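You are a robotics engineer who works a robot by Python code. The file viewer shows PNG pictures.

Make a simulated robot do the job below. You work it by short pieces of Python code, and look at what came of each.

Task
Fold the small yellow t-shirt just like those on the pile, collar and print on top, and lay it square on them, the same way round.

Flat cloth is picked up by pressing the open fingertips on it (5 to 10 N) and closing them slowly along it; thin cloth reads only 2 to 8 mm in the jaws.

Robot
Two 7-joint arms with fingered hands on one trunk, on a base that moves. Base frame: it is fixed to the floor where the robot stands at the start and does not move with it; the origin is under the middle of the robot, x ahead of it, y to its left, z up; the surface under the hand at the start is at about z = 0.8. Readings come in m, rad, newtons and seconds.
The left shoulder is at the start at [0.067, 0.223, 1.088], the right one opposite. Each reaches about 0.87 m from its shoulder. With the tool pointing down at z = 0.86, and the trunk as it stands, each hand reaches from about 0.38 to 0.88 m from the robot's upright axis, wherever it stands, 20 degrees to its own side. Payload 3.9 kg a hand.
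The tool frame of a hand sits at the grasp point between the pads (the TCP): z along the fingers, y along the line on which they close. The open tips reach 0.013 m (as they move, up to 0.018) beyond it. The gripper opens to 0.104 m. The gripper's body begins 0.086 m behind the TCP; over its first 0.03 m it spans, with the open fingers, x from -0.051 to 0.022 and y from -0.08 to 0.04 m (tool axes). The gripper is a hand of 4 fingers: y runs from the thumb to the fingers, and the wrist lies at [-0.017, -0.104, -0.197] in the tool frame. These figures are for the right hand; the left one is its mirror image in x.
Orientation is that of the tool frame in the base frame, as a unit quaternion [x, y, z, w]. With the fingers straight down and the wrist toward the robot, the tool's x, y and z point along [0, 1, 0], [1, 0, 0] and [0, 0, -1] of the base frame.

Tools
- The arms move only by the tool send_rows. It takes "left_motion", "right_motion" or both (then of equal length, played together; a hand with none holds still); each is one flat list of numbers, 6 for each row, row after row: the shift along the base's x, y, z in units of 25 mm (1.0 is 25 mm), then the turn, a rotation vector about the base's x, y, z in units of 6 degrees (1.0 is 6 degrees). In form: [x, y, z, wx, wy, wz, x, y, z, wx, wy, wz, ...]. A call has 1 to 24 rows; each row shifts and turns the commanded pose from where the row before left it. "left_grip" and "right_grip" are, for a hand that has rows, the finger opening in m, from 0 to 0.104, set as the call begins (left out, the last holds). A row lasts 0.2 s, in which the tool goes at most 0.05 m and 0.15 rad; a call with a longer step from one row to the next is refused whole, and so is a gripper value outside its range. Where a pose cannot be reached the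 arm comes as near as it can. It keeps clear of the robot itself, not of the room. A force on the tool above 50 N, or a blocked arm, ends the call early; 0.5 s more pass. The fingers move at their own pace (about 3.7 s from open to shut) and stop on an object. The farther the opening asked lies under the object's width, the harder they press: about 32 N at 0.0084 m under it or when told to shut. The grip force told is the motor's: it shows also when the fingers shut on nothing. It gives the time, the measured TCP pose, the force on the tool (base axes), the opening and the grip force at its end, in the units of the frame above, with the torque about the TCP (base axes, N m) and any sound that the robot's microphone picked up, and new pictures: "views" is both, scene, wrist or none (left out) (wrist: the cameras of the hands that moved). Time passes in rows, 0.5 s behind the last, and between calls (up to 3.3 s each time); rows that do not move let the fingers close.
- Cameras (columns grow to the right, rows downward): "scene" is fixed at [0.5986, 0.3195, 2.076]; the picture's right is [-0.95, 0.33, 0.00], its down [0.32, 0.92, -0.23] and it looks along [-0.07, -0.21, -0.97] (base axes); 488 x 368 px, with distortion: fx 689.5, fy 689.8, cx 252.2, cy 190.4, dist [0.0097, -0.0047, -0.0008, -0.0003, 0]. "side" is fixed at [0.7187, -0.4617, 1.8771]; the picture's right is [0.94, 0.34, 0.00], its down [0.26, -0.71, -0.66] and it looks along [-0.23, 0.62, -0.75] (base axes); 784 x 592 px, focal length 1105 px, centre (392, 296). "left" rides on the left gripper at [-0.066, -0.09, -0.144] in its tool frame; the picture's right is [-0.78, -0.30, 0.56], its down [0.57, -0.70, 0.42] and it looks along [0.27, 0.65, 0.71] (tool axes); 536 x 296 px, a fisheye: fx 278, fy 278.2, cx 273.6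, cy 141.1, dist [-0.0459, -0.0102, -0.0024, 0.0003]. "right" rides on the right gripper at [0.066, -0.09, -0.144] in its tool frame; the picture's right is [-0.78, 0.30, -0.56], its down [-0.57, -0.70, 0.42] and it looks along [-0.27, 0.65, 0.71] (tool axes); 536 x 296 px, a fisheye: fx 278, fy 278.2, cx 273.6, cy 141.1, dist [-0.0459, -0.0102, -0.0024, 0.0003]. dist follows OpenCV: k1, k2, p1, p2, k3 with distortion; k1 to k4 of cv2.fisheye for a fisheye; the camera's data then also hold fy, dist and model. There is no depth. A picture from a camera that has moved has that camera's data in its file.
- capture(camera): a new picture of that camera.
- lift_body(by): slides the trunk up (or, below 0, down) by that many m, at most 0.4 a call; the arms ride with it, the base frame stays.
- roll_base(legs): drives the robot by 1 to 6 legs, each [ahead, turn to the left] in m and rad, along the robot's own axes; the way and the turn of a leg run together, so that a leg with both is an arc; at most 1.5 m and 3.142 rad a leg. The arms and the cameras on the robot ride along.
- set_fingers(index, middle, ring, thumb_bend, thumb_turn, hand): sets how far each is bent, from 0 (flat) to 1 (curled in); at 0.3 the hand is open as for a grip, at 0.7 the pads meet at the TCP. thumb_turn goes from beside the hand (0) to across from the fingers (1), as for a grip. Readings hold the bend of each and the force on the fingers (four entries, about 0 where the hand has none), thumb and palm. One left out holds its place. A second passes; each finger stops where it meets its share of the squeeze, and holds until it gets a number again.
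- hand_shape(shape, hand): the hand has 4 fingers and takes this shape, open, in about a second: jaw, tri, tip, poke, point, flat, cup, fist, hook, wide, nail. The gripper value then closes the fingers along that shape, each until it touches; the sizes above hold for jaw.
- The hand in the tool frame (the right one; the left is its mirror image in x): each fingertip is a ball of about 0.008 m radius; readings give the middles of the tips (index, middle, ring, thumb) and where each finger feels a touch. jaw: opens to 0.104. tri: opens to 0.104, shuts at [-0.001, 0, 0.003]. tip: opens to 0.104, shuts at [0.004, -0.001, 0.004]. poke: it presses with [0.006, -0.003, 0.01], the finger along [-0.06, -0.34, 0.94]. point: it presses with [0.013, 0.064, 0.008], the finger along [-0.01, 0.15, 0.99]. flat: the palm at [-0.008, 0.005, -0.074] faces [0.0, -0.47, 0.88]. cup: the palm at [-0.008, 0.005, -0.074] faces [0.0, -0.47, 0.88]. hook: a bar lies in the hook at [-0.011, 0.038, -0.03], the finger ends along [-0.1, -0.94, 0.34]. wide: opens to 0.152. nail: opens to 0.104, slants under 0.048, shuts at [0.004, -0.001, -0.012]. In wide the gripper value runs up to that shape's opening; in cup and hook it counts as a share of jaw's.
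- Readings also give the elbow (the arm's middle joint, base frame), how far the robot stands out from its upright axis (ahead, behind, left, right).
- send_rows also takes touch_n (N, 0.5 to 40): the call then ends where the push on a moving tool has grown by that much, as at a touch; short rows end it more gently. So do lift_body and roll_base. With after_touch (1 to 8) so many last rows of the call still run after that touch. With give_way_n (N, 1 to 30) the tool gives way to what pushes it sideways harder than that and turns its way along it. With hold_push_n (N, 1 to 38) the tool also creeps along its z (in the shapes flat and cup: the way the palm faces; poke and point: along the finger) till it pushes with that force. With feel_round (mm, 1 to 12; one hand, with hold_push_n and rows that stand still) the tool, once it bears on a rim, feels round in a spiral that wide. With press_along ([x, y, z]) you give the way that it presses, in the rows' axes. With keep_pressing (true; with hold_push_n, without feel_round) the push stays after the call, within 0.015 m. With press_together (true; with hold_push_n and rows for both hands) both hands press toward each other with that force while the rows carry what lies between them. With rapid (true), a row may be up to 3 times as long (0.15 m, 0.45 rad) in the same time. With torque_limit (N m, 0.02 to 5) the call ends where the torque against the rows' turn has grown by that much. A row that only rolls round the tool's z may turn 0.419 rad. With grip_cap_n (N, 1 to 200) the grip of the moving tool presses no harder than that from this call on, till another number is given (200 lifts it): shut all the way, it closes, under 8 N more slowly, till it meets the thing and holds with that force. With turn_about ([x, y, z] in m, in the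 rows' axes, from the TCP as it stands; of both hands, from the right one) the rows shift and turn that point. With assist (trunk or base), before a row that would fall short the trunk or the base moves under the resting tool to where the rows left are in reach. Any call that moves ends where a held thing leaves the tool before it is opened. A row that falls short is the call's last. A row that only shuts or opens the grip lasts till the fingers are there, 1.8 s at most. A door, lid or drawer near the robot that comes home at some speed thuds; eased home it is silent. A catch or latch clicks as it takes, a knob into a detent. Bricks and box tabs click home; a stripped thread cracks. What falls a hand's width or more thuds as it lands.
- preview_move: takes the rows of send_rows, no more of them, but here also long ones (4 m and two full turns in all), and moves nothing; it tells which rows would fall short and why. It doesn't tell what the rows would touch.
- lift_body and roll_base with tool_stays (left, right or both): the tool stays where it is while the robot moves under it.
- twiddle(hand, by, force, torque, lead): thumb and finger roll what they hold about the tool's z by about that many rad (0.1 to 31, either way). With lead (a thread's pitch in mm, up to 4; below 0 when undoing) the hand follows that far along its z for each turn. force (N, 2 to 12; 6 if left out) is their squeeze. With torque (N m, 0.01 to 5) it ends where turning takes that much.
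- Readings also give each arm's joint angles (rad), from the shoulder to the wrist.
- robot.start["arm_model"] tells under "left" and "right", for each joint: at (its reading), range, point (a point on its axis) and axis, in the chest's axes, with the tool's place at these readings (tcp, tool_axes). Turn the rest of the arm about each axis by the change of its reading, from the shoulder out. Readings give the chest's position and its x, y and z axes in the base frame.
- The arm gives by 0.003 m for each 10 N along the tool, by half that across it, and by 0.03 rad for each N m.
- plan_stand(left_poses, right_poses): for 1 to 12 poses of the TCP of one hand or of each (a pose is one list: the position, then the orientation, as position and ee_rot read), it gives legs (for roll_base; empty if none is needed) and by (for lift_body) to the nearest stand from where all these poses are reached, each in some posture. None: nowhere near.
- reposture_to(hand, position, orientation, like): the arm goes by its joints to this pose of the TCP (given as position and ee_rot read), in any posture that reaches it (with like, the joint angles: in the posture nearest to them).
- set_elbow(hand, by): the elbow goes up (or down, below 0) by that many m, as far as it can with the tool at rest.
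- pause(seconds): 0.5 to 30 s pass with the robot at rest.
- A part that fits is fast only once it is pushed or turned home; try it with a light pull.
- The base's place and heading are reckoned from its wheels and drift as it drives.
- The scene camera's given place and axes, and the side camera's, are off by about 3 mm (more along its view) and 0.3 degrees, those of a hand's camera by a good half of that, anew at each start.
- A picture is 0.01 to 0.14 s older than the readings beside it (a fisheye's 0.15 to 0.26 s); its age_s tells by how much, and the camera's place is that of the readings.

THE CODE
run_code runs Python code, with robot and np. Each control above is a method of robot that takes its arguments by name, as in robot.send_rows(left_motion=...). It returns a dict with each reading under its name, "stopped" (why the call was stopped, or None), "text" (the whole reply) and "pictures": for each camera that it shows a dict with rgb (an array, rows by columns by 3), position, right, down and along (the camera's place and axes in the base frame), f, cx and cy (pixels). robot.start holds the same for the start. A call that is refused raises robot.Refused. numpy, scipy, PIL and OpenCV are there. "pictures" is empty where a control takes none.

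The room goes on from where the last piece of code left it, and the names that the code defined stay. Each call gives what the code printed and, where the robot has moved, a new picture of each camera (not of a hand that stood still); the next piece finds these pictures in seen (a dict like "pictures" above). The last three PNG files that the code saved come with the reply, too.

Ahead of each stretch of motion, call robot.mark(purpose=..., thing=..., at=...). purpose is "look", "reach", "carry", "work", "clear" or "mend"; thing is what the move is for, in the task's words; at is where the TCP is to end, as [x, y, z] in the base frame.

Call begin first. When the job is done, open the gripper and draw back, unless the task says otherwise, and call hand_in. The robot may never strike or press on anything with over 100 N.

Request:
begin()

```text
The code runs in /workdir/runs/start0.
clock: 0.0
left_position: [0.4277, 0.4289, 1.0933]
left_ee_rot: [0.708, 0.706, -0.005, 0.0]
left_contact_force: [0.0, 0.0, 0.0]
left_torque: [0.0, 0.0, 0.0]
left_gripper_width: 0.1038
left_gripper_force: 0.1
left_shape: jaw
left_bend: [0.3, 0.3, 0.3, 0.3, 0.98]
left_finger forces: [0.0, 0.0, 0.0, 0.0, 0.1, 0.0]
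left_fingertips: [[-0.0119, 0.0589, 0.0027], [0.0112, 0.0606, 0.0042], [0.0355, 0.06, 0.0002], [0.0003, -0.0603, 0.0006]]
left_joint angles: [-0.147, 1.386, 0.85, 2.189, 1.531, -1.682, 0.452]
left_elbow: [0.07, 0.5121, 1.055]
right_position: [0.6074, -0.0975, 1.1027]
right_ee_rot: [0.706, 0.708, 0.001, 0.001]
right_contact_force: [0.0, 0.0, 0.0]
right_torque: [0.0, 0.0, 0.0]
right_gripper_width: 0.1037
right_gripper_force: 0.1
right_shape: jaw
right_bend: [0.3, 0.3, 0.3, 0.3, 0.98]
right_finger forces: [0.0, 0.0, 0.0, 0.0, 0.0, 0.0]
right_fingertips: [[0.0123, 0.0583, 0.0028], [-0.0113, 0.0601, 0.0041], [-0.0353, 0.059, 0.0007], [0.0002, -0.0606, 0.0008]]
right_joint angles: [1.497, 0.981, -0.792, 1.515, -1.946, 1.625, -2.381]
right_elbow: [0.3289, -0.3748, 1.158]
trunk travel left (down, up): [-0.54, 0.4]
robot x, y, heading: [0.0031, -0.004, -0.004]
stands out: [0.68, 0.24, 0.58, 0.45]
chest position: [0.0001, 0.0001, 1.0872]
chest axes: [[1.0, 0.0, -0.0002], [0.0, 1.0, -0.0001], [0.0002, 0.0001, 1.0]]
at 0 s; pictures: scene, right, left, side
```

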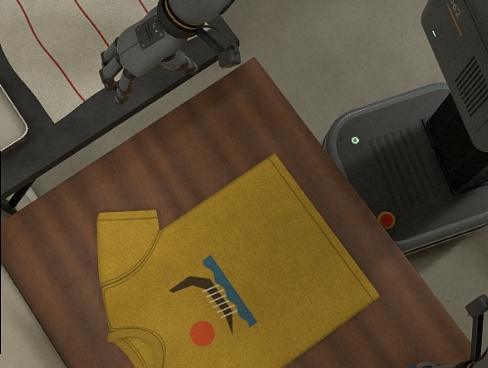

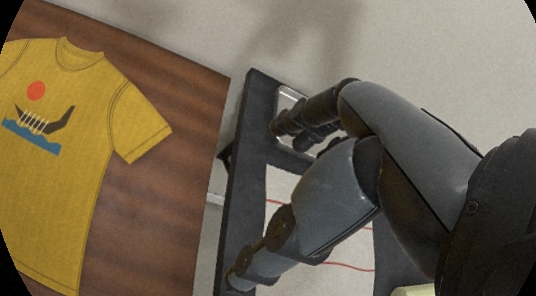

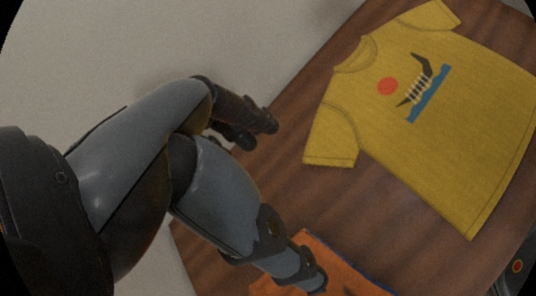

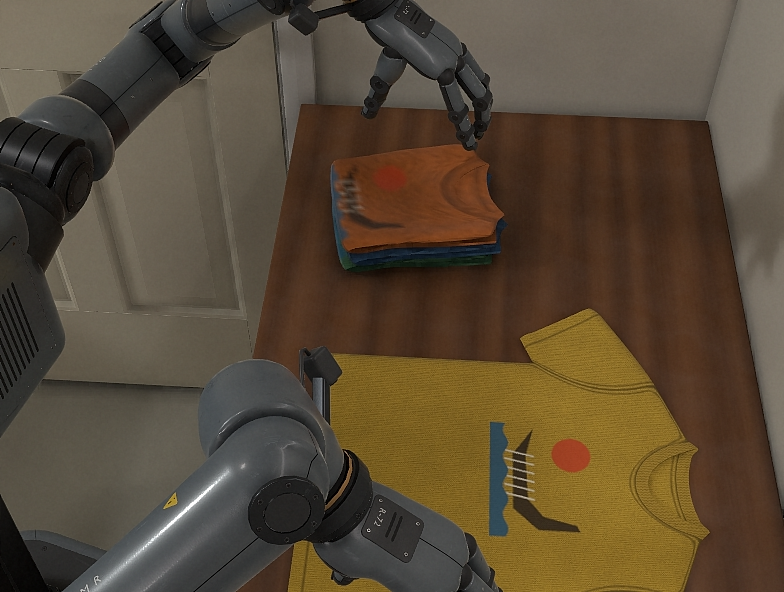

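```python
import cv2, json
from PIL import Image
print(robot.start.keys())
P=robot.start['pictures']
for k,v in P.items():
    print(k,{a:(b if a!='rgb' else b.shape) for a,b in v.items()})
print(robot.start['arm_model'])
def save(name,img,s=1):
    im=Image.fromarray(img)
    if s!=1: im=im.resize((int(im.width*s),int(im.height*s)),Image.LANCZOS)
    im.save(name)
save('side.png',P['side']['rgb'],2)
save('scene.png',P['scene']['rgb'],3)
save('left.png',P['left']['rgb'],3)
```

```text
dict_keys(['stopped', 'text', 'clock', 'left_position', 'left_ee_rot', 'left_contact_force', 'left_torque', 'left_gripper_width', 'left_gripper_force', 'left_shape', 'left_bend', 'left_finger forces', 'left_fingertips', 'left_joint angles', 'left_elbow', 'right_position', 'right_ee_rot', 'right_contact_force', 'right_torque', 'right_gripper_width', 'right_gripper_force', 'right_shape', 'right_bend', 'right_finger forces', 'right_fingertips', 'right_joint angles', 'right_elbow', 'trunk travel left (down, up)', 'robot x, y, heading', 'stands out', 'chest position', 'chest axes', 'pictures', 'arm_model'])
scene {'position': array([0.5986, 0.3195, 2.076 ]), 'right': array([-0.9451,  0.3268,  0.    ]), 'down': array([ 0.3182,  0.9203, -0.2275]), 'along': array([-0.0743, -0.215 , -0.9738]), 'f': 689.5, 'cx': 252.2, 'cy': 190.4, 'fy': 689.8, 'dist': array([ 0.0097, -0.0047, -0.0008, -0.0003,  0.    ]), 'model': 'radial', 'age_s': 0.083, 'rgb': (368, 488, 3)}
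right {'position': array([ 0.516 , -0.0309,  1.2454]), 'right': array([ 0.2949, -0.7751,  0.5589]), 'down': array([-0.6976, -0.5744, -0.4284]), 'along': array([ 0.653 , -0.2635, -0.7101]), 'f': 278.0, 'cx': 273.6, 'cy': 141.1, 'fy': 278.2, 'dist': array([-0.0459, -0.0102, -0.0024,  0.0003]), 'model': 'fisheye', 'age_s': 0.234, 'rgb': (296, 536, 3)}
left {'position': array([0.3378, 0.365 , 1.238 ]), 'right': array([-0.2998, -0.7791, -0.5505]), 'down': array([-0.7025,  0.5707, -0.4253]), 'along': array([ 0.6456,  0.2593, -0.7184]), 'f': 278.0, 'cx': 273.6, 'cy': 141.1, 'fy': 278.2, 'dist': array([-0.0459, -0.0102, -0.0024,  0.0003]), 'model': 'fisheye', 'age_s': 0.254, 'rgb': (296, 536, 3)}
side {'position': array([ 0.7187, -0.4617,  1.8771]), 'right': array([0.9403, 0.3405, 0.    ]), 'down': array([ 0.2554, -0.7052, -0.6614]), 'along': array([-0.2252,  0.6219, -0.75  ]), 'f': 1104.7, 'cx': 392.0, 'cy': 296.0, 'age_s': 0.076, 'rgb': (592, 784, 3)}
{'left': {'at': [-0.14591, 1.38632, 0.85032, 2.18829, 1.53048, -1.6825, 0.45274], 'range': [[-1.15192, 2.96706], [-0.40143, 2.56563], [-2.56563, 2.56563], [0.03491, 2.51327], [-2.86234, 2.86234], [-2.00713, 2.00713], [-3.00197, 3.00197]], 'point': [[0.0698, 0.1534, 0.0001], [0.0668, 0.2229, 0.0003], [0.061, 0.308, -0.0152], [0.0696, 0.5117, -0.0323], [0.1518, 0.4914, 0.0427], [0.3241, 0.4469, 0.2034], [0.3569, 0.4466, 0.1593]], 'axis': [[0.0001, -0.9553, -0.2956], [0.9894, 0.043, -0.1387], [0.0677, -0.9816, 0.1786], [0.6588, -0.0905, -0.7468], [-0.65, 0.4312, -0.6257], [-0.3519, -0.9006, -0.2551], [-0.5969, 0.0059, 0.8023]], 'slides': [False, False, False, False, False, False, False], 'tcp': [0.4273, 0.4287, 0.0064], 'tool_axes': [[0.001, 1.0, -0.0067], [1.0, -0.001, -0.0061], [-0.0061, -0.0067, -1.0]]}, 'right': {'at': [1.49697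, 0.9814, -0.79203, 1.51529, -1.94674, 1.62543, -2.38115], 'range': [[-1.15192, 2.96706], [-0.40143, 2.56563], [-2.56563, 2.56563], [0.03491, 2.51327], [-2.86234, 2.86234], [-2.00713, 2.00713], [-3.00197, 3.00197]], 'point': [[0.0698, -0.1537, 0.0001], [0.0903, -0.2175, 0.0182], [0.1575, -0.2712, 0.0296], [0.3291, -0.3748, 0.0704], [0.4104, -0.3192, 0.126], [0.5018, -0.1148, 0.2118], [0.5351, -0.1147, 0.168]], 'axis': [[-0.0001, -0.9554, 0.2954], [-0.0735, -0.2946, -0.9528], [0.7746, -0.6186, 0.1315], [-0.3889, -0.302, 0.8704], [0.5409, 0.6899, 0.4811], [-0.5508, 0.7228, -0.4173], [0.6051, 0.0015, -0.7962]], 'slides': [False, False, False, False, False, False, False], 'tcp': [0.607, -0.0977, 0.0157], 'tool_axes': [[-0.0028, 1.0, -0.0003], [1.0, 0.0028, 0.0041], [0.0041, -0.0003, -1.0]]}}
at 0 s; pictures: side.png, scene.png, left.png
```

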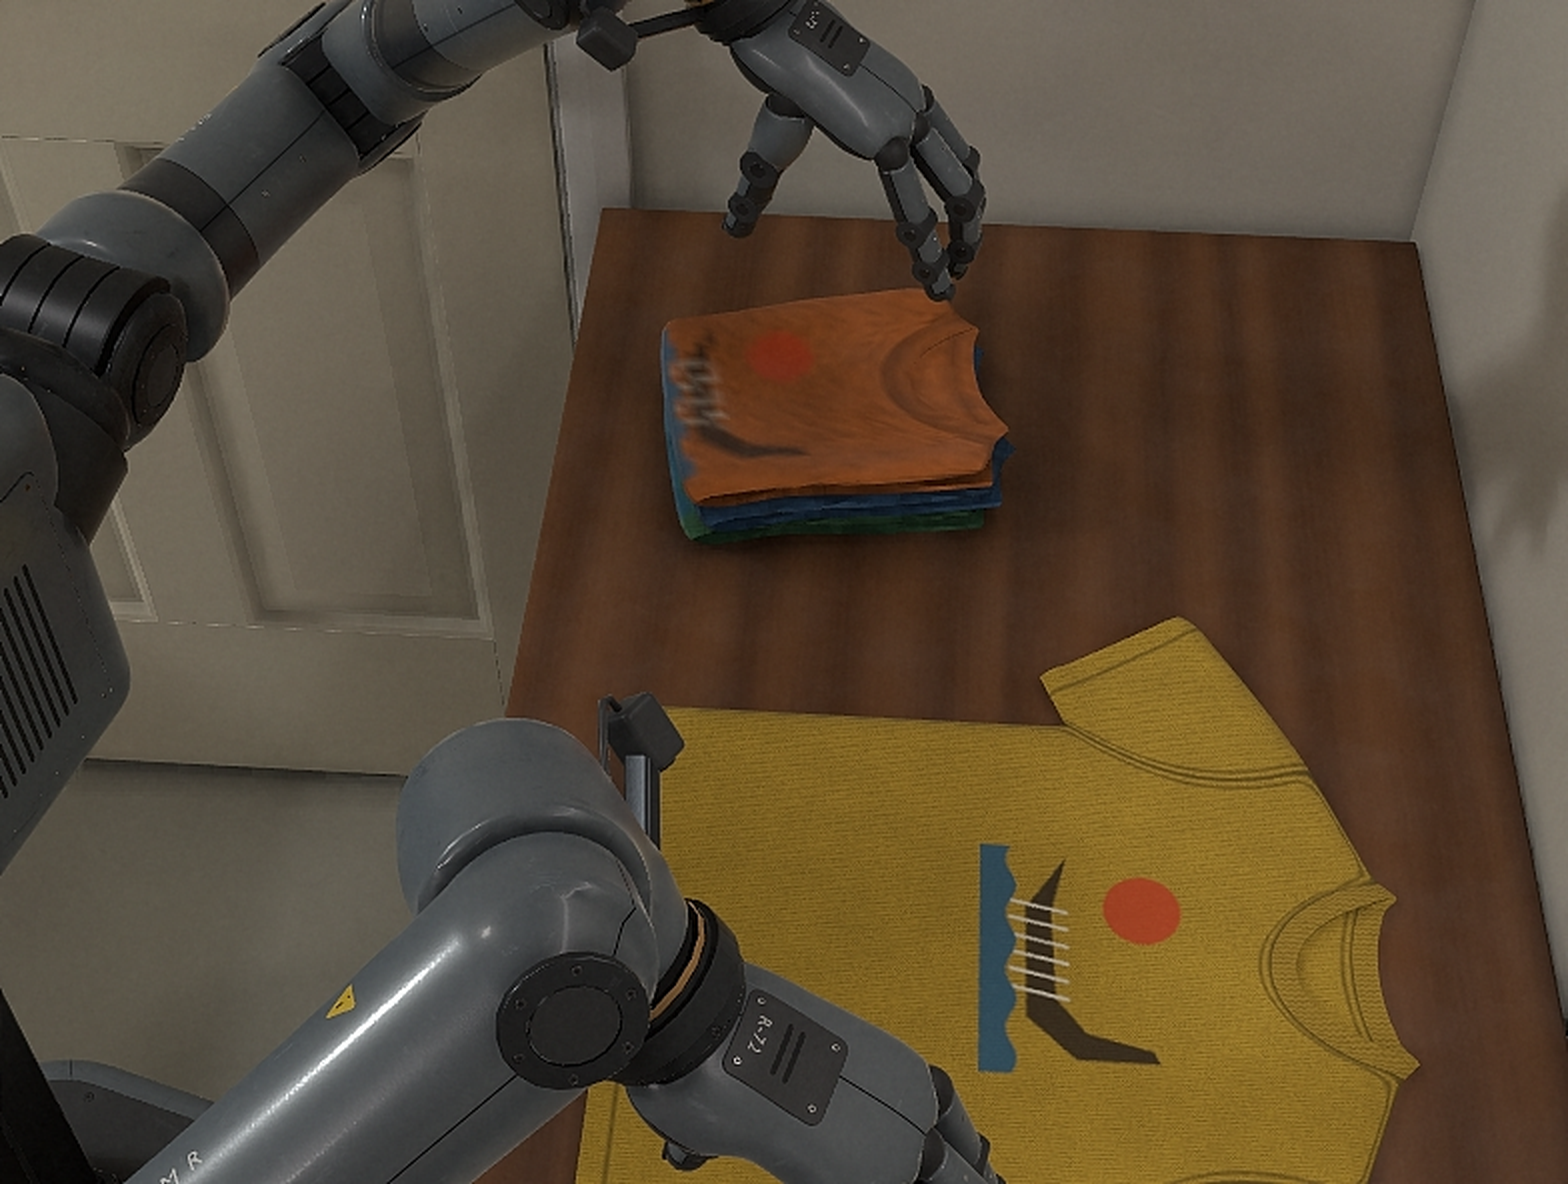

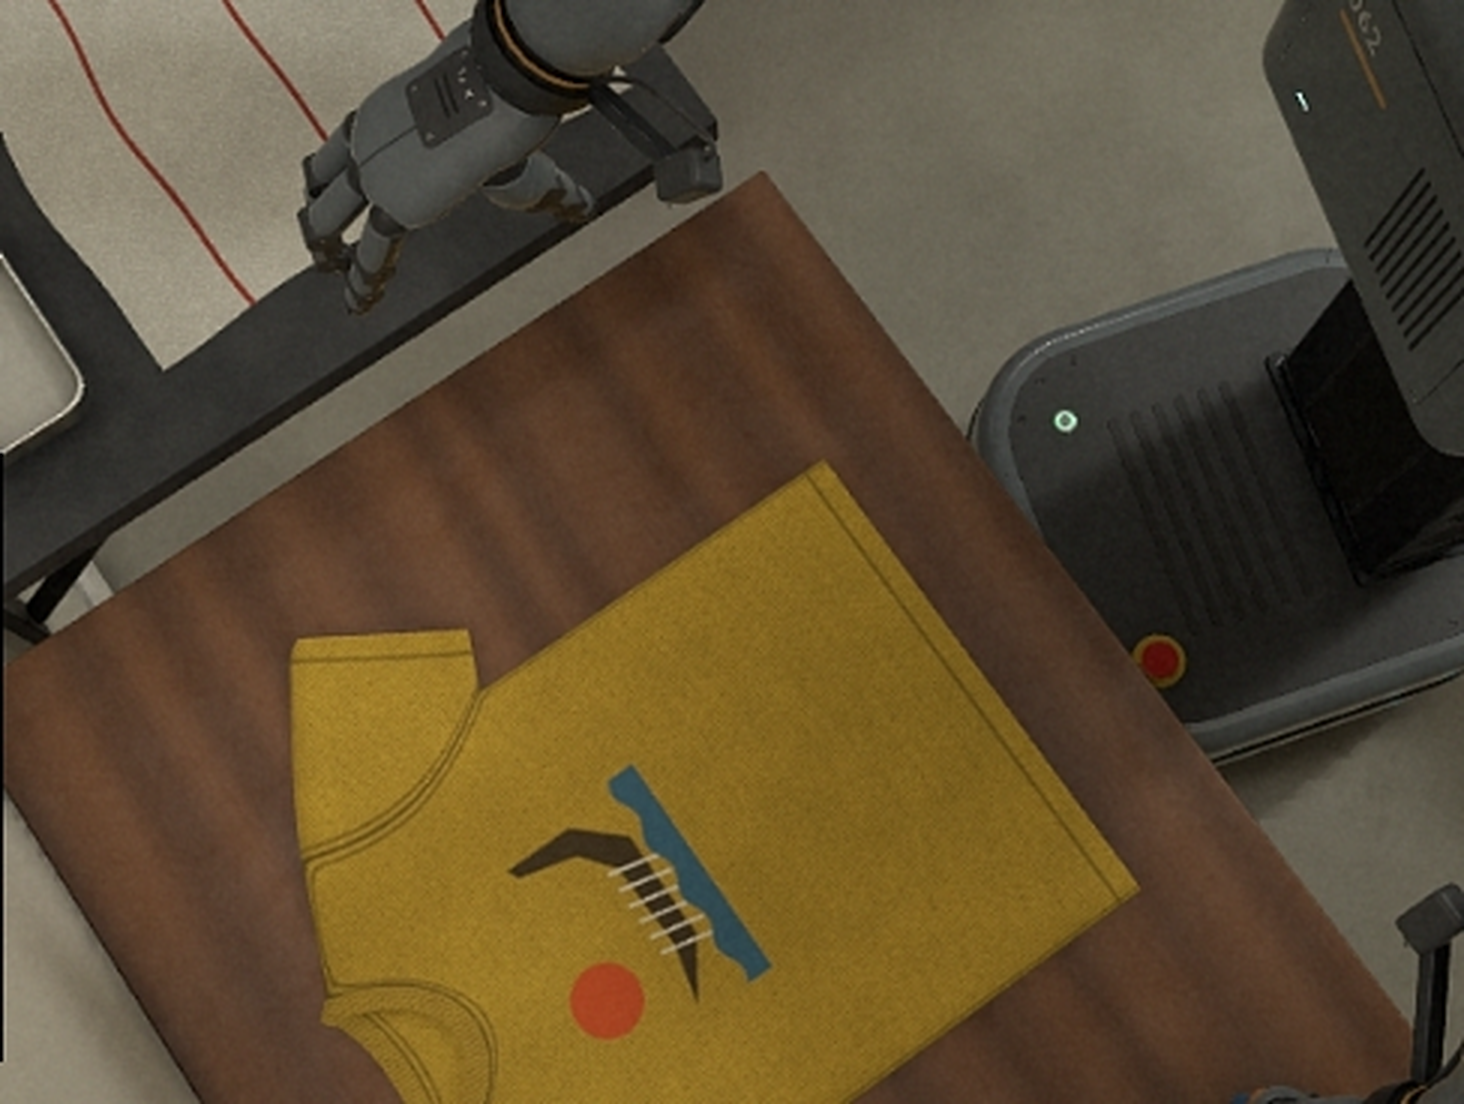

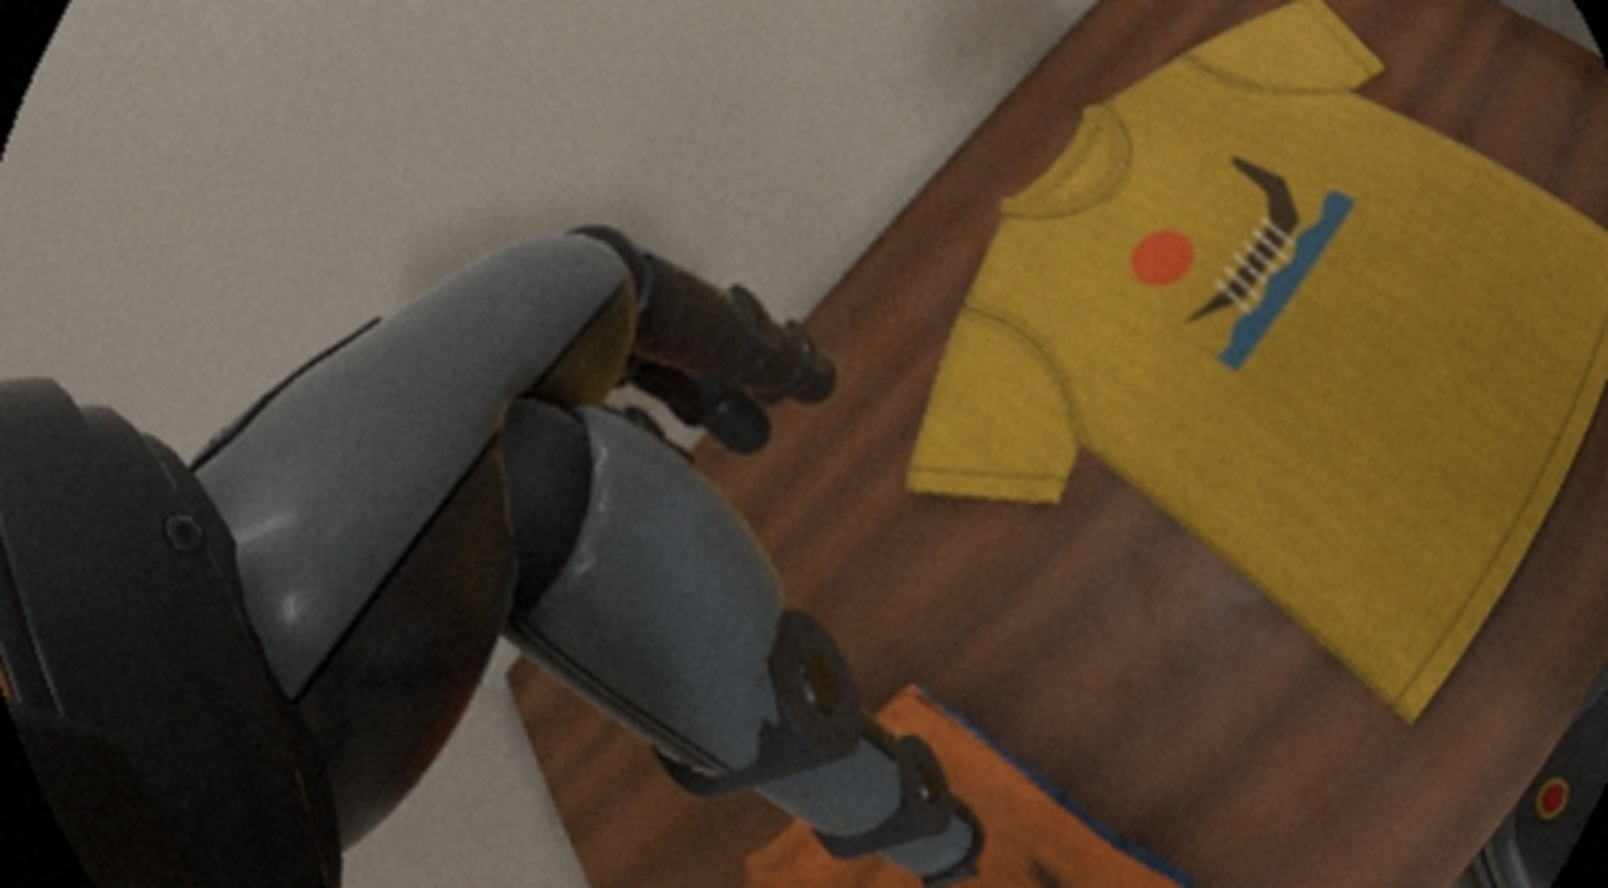

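```python
def ray(c,u,v):
    f=c['f']; fy=c.get('fy',f)
    K=np.array([[f,0,c['cx']],[0,fy,c['cy']],[0,0,1]])
    pts=np.array([[[u,v]]],float)
    m=c.get('model')
    if m=='fisheye': n=cv2.fisheye.undistortPoints(pts,K,np.array(c['dist'],float))[0,0]
    elif m: n=cv2.undistortPoints(pts,K,np.array(c['dist'],float))[0,0]
    else: n=np.array([(u-c['cx'])/f,(v-c['cy'])/fy])
    d=n[0]*np.array(c['right'])+n[1]*np.array(c['down'])+np.array(c['along'])
    return np.array(c['position']),d/np.linalg.norm(d)
def onz(c,u,v,z):
    o,d=ray(c,u,v); return o+d*(z-o[2])/d[2]
def proj(c,X):
    X=np.atleast_2d(X)-c['position']
    x=X@c['right'];y=X@c['down'];z=X@c['along']
    f=c['f']; fy=c.get('fy',f); m=c.get('model')
    if m=='fisheye':
        r=np.hypot(x,y)+1e-12; th=np.arctan2(r,z); k=c['dist']
        td=th*(1+k[0]*th**2+k[1]*th**4+k[2]*th**6+k[3]*th**8)
        a=x/r*td;b=y/r*td
        bad=th>1.3; a[bad]=1e3
    else:
        a=x/z;b=y/z
        if m:
            k1,k2,p1,p2,k3=c['dist']; r2=a*a+b*b; s=1+k1*r2+k2*r2**2+k3*r2**3
            a,b=a*s+2*p1*a*b+p2*(r2+2*a*a), b*s+p1*(r2+2*b*b)+2*p2*a*b
    return np.c_[f*a+c['cx'],fy*b+c['cy']]
def tri(obs):
    A=np.zeros((3,3));B=np.zeros(3);R=[]
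    for c,u,v in obs:
        o,d=ray(c,u,v);M=np.eye(3)-np.outer(d,d);A+=M;B+=M@o;R.append((o,M))
    X=np.linalg.solve(A,B)
    return X,[round(float(np.linalg.norm(M@(X-o))),4) for o,M in R]
sc,sd,lf,rt=P['scene'],P['side'],P['left'],P['right']
pts={'sun':[(sc,607/3,1001/3),(sd,1142/2,910/2),(lf,1163/3,258/3)],
'prow':[(sc,511/3,874/3),(sd,1159/2,1060/2),(lf,1234/3,160/3)],
'stern':[(sc,696/3,1001/3),(sd,1063/2,861/2),(lf,1187/3,322/3)],
'collarR':[(sc,322/3,1019/3),(sd,1419/2,1066/2),(lf,1085/3,108/3)],
'hemL':[(sc,1139/3,888/3),(lf,1412/3,723/3)],
'slvL1':[(sd,1041/2,677/2),(lf,1060/3,502/3)],
'slvL2':[(sd,1183/2,617/2),(lf,908/3,490/3)],
'pilecorner':[(sd,987/2,470/2),(lf,912/3,686/3)]}
for k,o in pts.items():
    o=[(c,u-.5+.5/(3 if c is not sd else 2),v-.5+.5/(3 if c is not sd else 2)) for c,u,v in o]
    X,e=tri(o);print(k,X.round(4),e)
```

```text
sun [0.6714 0.2617 0.808 ] [0.003, 0.0043, 0.0047]
prow [0.7029 0.1708 0.8075] [0.0032, 0.0046, 0.0051]
stern [0.6204 0.2788 0.8086] [0.0032, 0.004, 0.0048]
collarR [0.8369 0.2164 0.8058] [0.003, 0.0043, 0.0041]
hemL [0.343  0.3004 0.7901] [0.001, 0.001]
slvL1 [0.5694 0.4072 0.8097] [0.0049, 0.0049]
slvL2 [0.6415 0.4887 0.8049] [0.0052, 0.0052]
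pilecorner [0.4981 0.5159 0.8629] [0.0058, 0.0058]
at 0 s; pictures: none, as the robot has not moved
```

```python
def top(c,z,x0=0.2,x1=1.0,y0=-0.15,y1=0.85,s=1200,ang=0,org=(0,0),grid=0.05):
    # image: up = +a, left = +b ; (a,b) frame turned by ang about org
    H=int((x1-x0)*s);W=int((y1-y0)*s)
    a=x1-(np.arange(H)+.5)/s; b=y1-(np.arange(W)+.5)/s
    A,B=np.meshgrid(a,b,indexing='ij')
    ca,sa=np.cos(ang),np.sin(ang)
    X=np.c_[(org[0]+ca*A-sa*B).ravel(),(org[1]+sa*A+ca*B).ravel(),np.full(A.size,z)]
    uv=proj(c,X).reshape(H,W,2).astype(np.float32)
    im=cv2.remap(np.ascontiguousarray(c['rgb']),uv[...,0],uv[...,1],cv2.INTER_CUBIC)
    im=np.clip(im.astype(float)*1.35,0,255).astype(np.uint8)
    if grid:
        ov=im.copy()
        for g in np.arange(np.ceil(x0/grid)*grid,x1,grid):
            r=int((x1-g)*s);cv2.line(ov,(0,r),(W,r),(255,255,255),1);cv2.putText(im,'%.2f'%g,(2,r-2),0,0.45,(0,255,255),1);cv2.putText(ov,'%.2f'%g,(2,r-2),0,0.45,(0,255,255),1)
        for g in np.arange(np.ceil(y0/grid)*grid,y1,grid):
            r=int((y1-g)*s);cv2.line(ov,(r,0),(r,H),(255,255,255),1);cv2.putText(im,'%.2f'%g,(r+2,12),0,0.45,(0,255,255),1);cv2.putText(ov,'%.2f'%g,(r+2,12),0,0.45,(0,255,255),1)
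        im=cv2.addWeighted(im,.75,ov,.25,0)
    return im
save('t1.png',top(sc,0.80));save('t2.png',top(sd,0.80));save('t3.png',top(lf,0.80))
```

```text
at 0 s; pictures: t1.png, t2.png, t3.png
```

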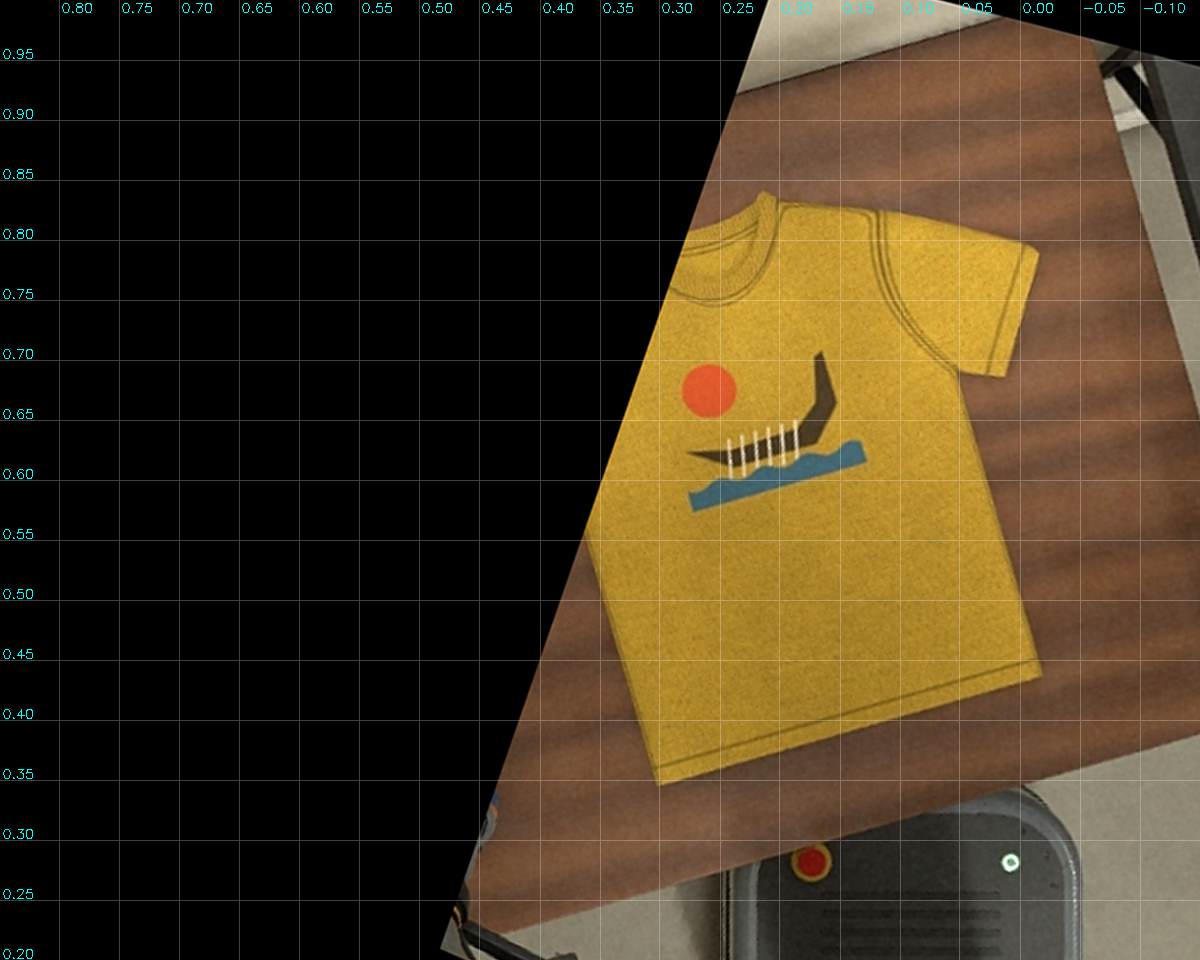

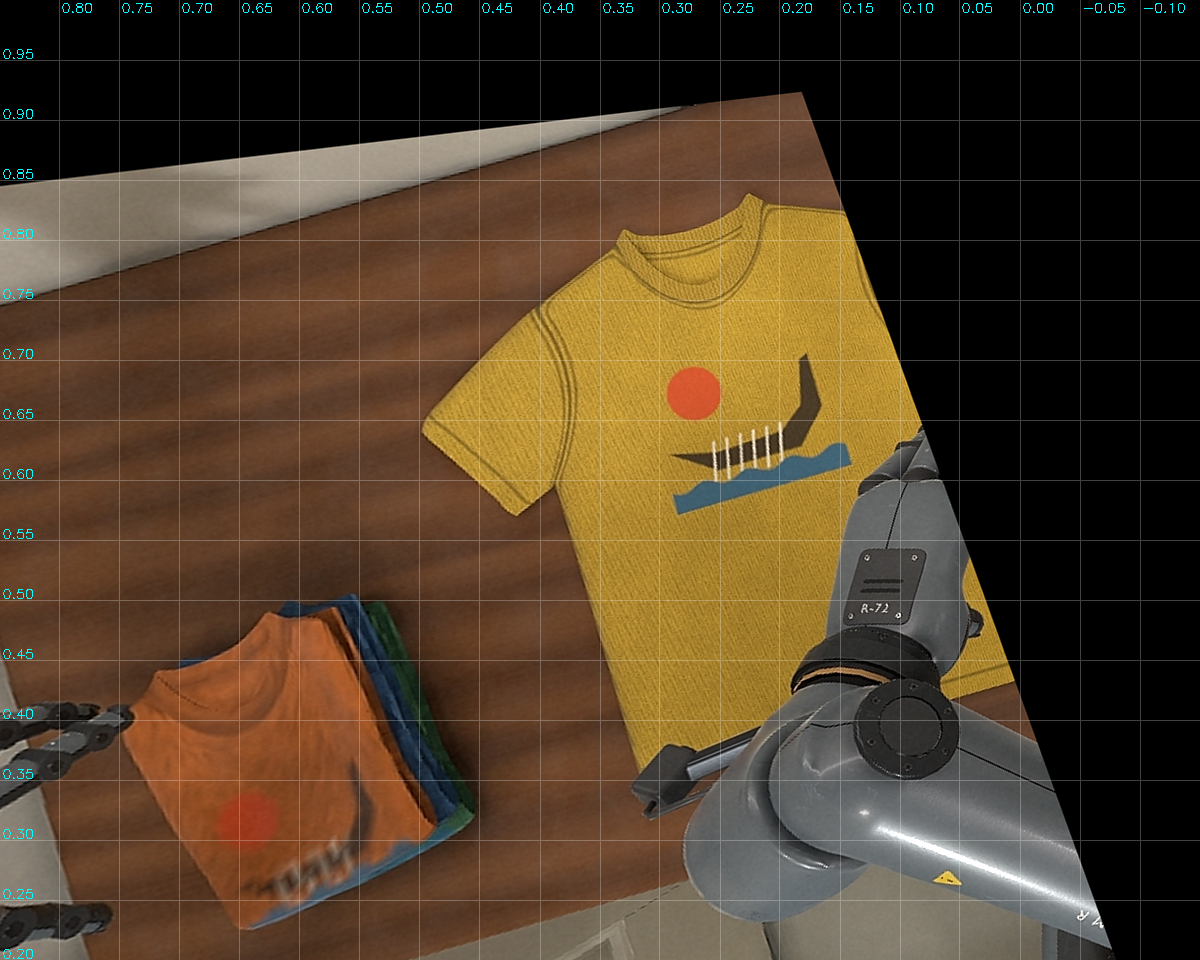

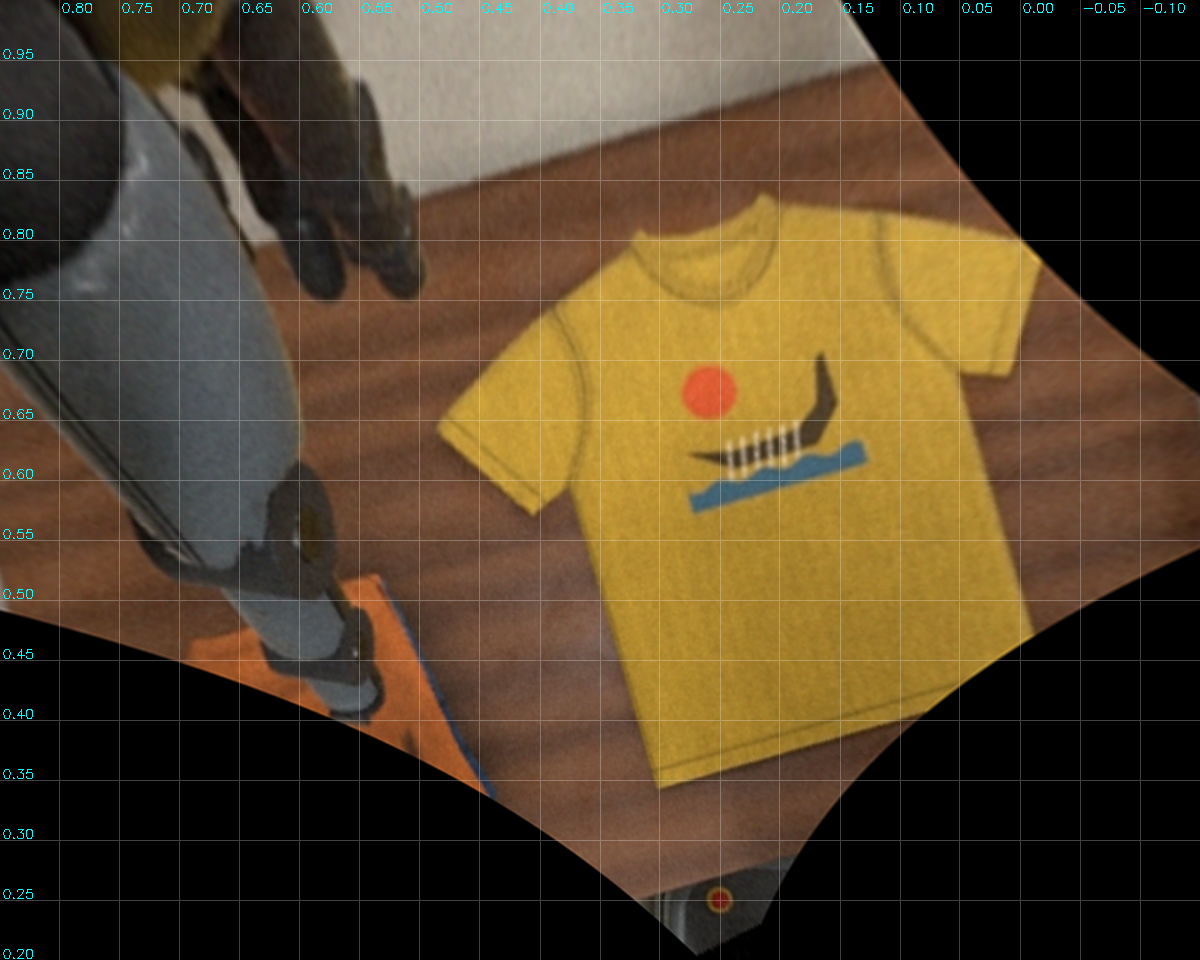

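```python
import time
TH=np.radians(16.0)
save('t1.png',top(rt,0.80,0.3,1.0,-0.4,0.6,ang=TH))
save('t2.png',top(sd,0.855,0.35,0.7,0.22,0.62,s=3000,ang=TH,grid=0.02))
im=sd['rgb'][130:290,315:525]
save('t3.png',np.clip(im*1.6,0,255).astype(np.uint8),7)
```

```text
at 0 s; pictures: t1.png, t2.png, t3.png
```

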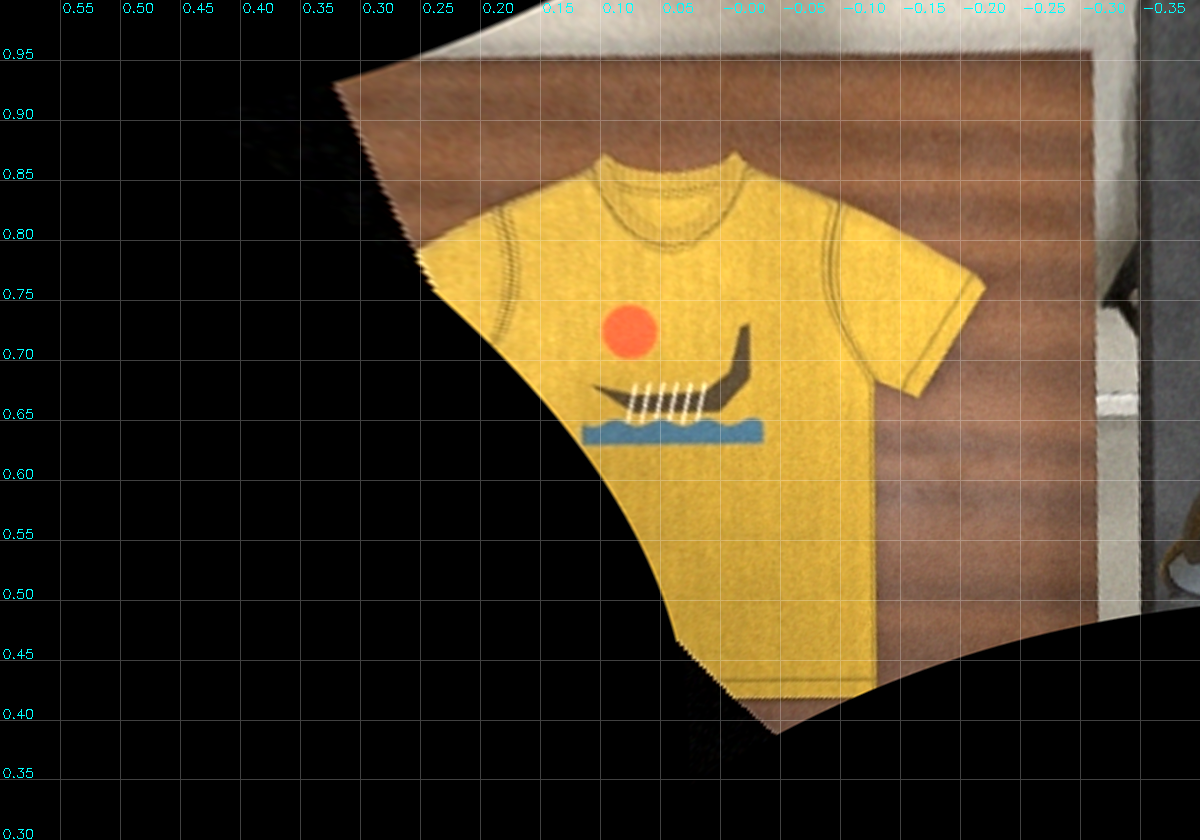

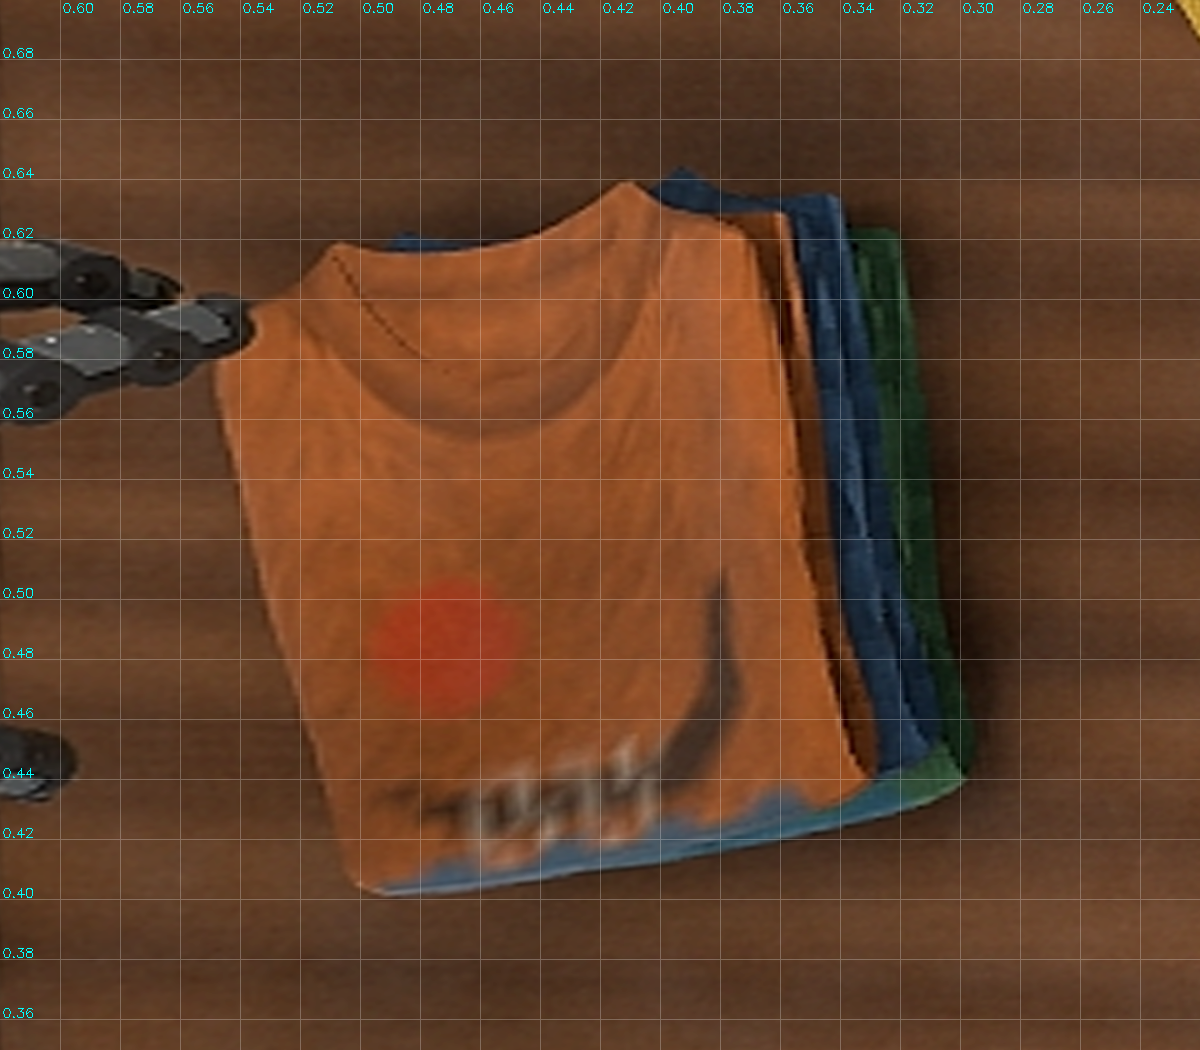

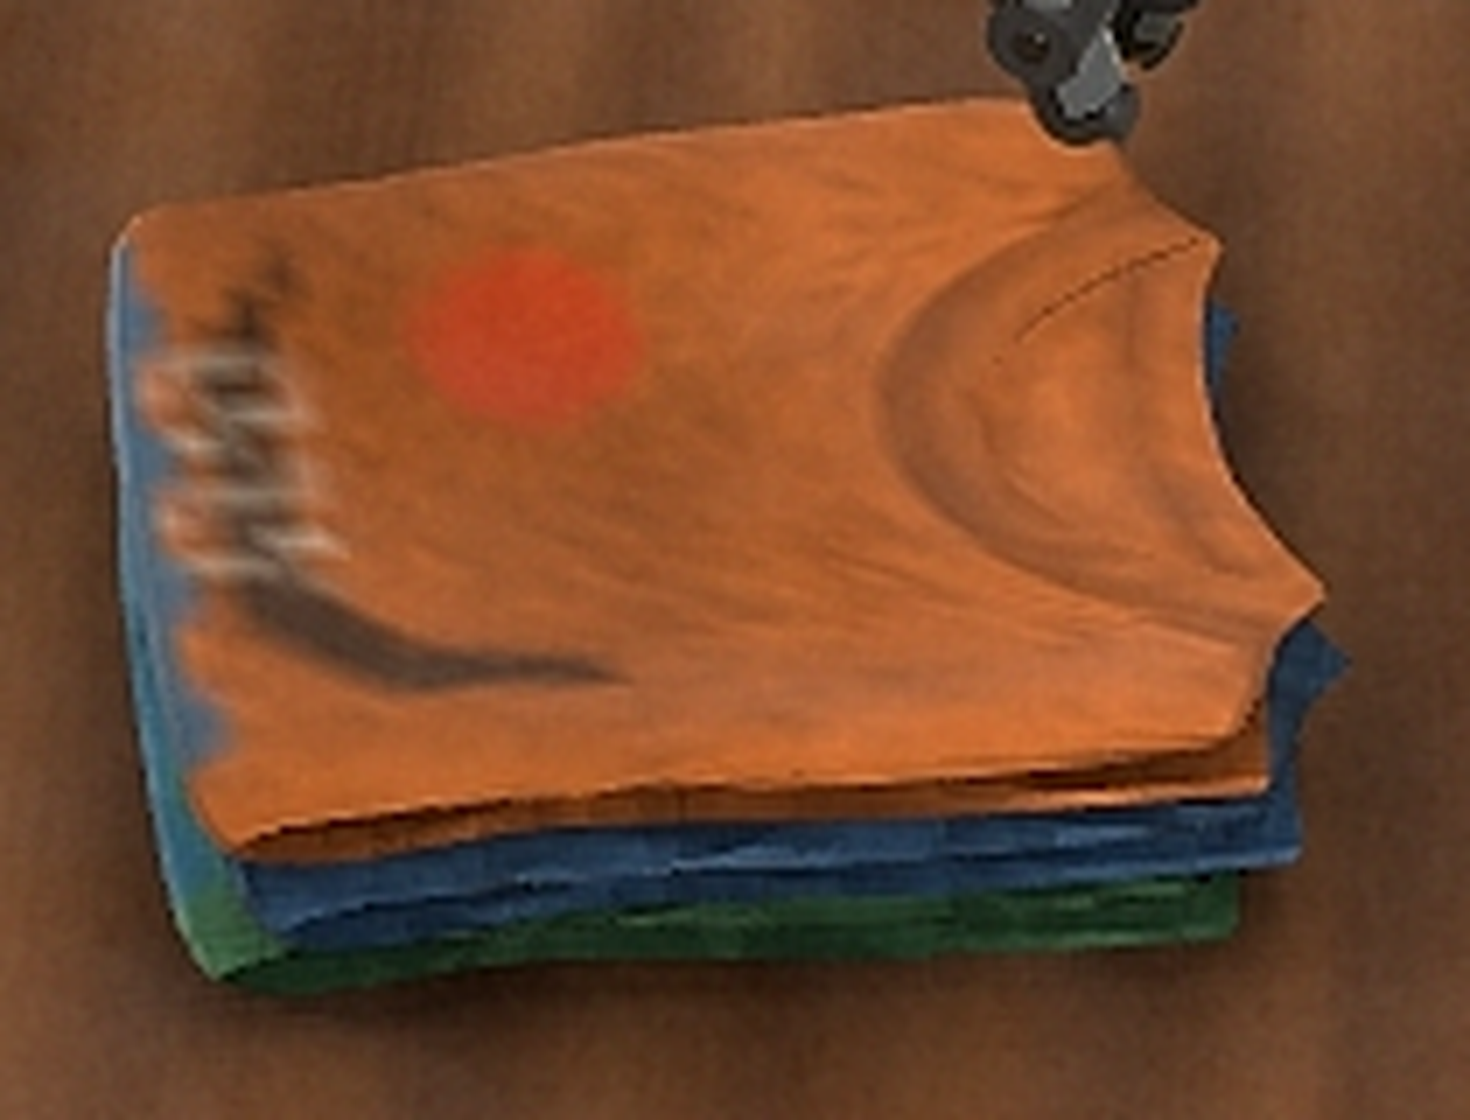

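```python
from scipy.spatial.transform import Rotation as Ro
from scipy.optimize import least_squares
AM=robot.start['arm_model']
def fk(h,q,full=False):
    m=AM[h];R=np.eye(3);t=np.zeros(3);pts=[]
    for i in range(7):
        ax=np.array(m['axis'][i]);ax/=np.linalg.norm(ax);p=np.array(m['point'][i])
        pts.append(R@p+t)
        Ri=Ro.from_rotvec(ax*(q[i]-m['at'][i])).as_matrix()
        t=t+R@(p-Ri@p);R=R@Ri
    T=R@np.array(m['tool_axes']).T
    return (R@np.array(m['tcp'])+t,T,pts) if full else (R@np.array(m['tcp'])+t,T)
def Rz(a): return Ro.from_rotvec([0,0,a]).as_matrix()
RT=Rz(TH)
def W(a,b,z): return RT@np.array([a,b,z])
def Tb(p): return RT.T@np.array(p)
R0=np.array([[0,1,0],[1,0,0],[0,0,-1.]]).T
def ori(yaw,lean=0,pitch=0):
    # yaw: direction of tool y in the table frame (deg); lean about tool y; pitch about tool x (fingers toward +y)
    return RT@Rz(np.radians(yaw))@R0@Ro.from_rotvec([0,np.radians(lean),0]).as_matrix()@Ro.from_rotvec([-np.radians(pitch),0,0]).as_matrix()
def quat(R): return Ro.from_matrix(R).as_quat()
def ik(h,p,R,base,q0=None,cz=1.087,w=0.003):
    Rb=Rz(base[2]);pc=Rb.T@(np.array(p)-np.array([base[0],base[1],cz]));Rc=Rb.T@R
    rg=np.array(AM[h]['range']);lo=rg[:,0]+.06;hi=rg[:,1]-.06;lo[3]=0.25
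    q0=np.clip(np.array(AM[h]['at'] if q0 is None else q0),lo+1e-3,hi-1e-3)
    def r(q):
        a,T=fk(h,q);return np.r_[a-pc,0.2*Ro.from_matrix(T@Rc.T).as_rotvec(),w*(q-q0)]
    s=least_squares(r,q0,bounds=(lo,hi));return s.x,np.linalg.norm(s.fun[:6])
for h in('left','right'):
    for e in (0.03,0.25,0.5):
        q=np.array(AM[h]['at']);q[3]=e;p,T,pts=fk(h,q,True);print(h,e,np.linalg.norm(pts[5]-pts[1]))
def pose(p,R): return [float(x) for x in np.r_[p,quat(R)]]
for far in ('left','right'):
  for yo in (0,20):
    near='right' if far=='left' else 'left'
    yw={'left':-90,'right':90}
    ps={}
    sg=1 if far=='left' else -1
    ps[far]=[pose(W(0.815,b,z),ori(yw[far]+sg*yo)) for b,z in((-0.053,.81),(0.135,.99),(0.129,.81),(-0.06,.99))]
    ps[near]=[pose(W(0.44,b,z),ori(yw[near])) for b,z in((-0.053,.81),(0.135,.99),(0.129,.81),(-0.06,.99))]
    try:
        r=robot.plan_stand(left_poses=ps['left'],right_poses=ps['right']);print(far,yo,r)
    except Exception as e: print(e)
```

```text
left 0.03 0.6346353071416342
left 0.25 0.6424808456882775
left 0.5 0.6420571712542059
right 0.03 0.6329927801145648
right 0.25 0.6289316874498599
right 0.5 0.6151698004538988
left 0 {'stopped': None, 'text': 'legs: [[0.0, 0.464], [0.1677, 0.0], [0.0, -0.726]]\nby: 0.0', 'legs': [[0.0, 0.464], [0.1677, 0.0], [0.0, -0.726]], 'by': 0.0, 'pictures': {}}
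left 20 {'stopped': None, 'text': 'legs: [[0.0, -0.321], [0.2372, 0.0], [0.0, 0.321]]\nby: 0.0', 'legs': [[0.0, -0.321], [0.2372, 0.0], [0.0, 0.321]], 'by': 0.0, 'pictures': {}}
right 0 {'stopped': None, 'text': 'legs: [[0.0, 0.464], [0.1677, 0.0], [0.0, 0.583]]\nby: 0.1', 'legs': [[0.0, 0.464], [0.1677, 0.0], [0.0, 0.583]], 'by': 0.1, 'pictures': {}}
right 20 {'stopped': None, 'text': 'legs: [[0.0, 0.983], [0.2704, 0.0], [0.0, -0.721]]\nby: 0.0', 'legs': [[0.0, 0.983], [0.2704, 0.0], [0.0, -0.721]], 'by': 0.0, 'pictures': {}}
at 0 s; pictures: scene, side
```

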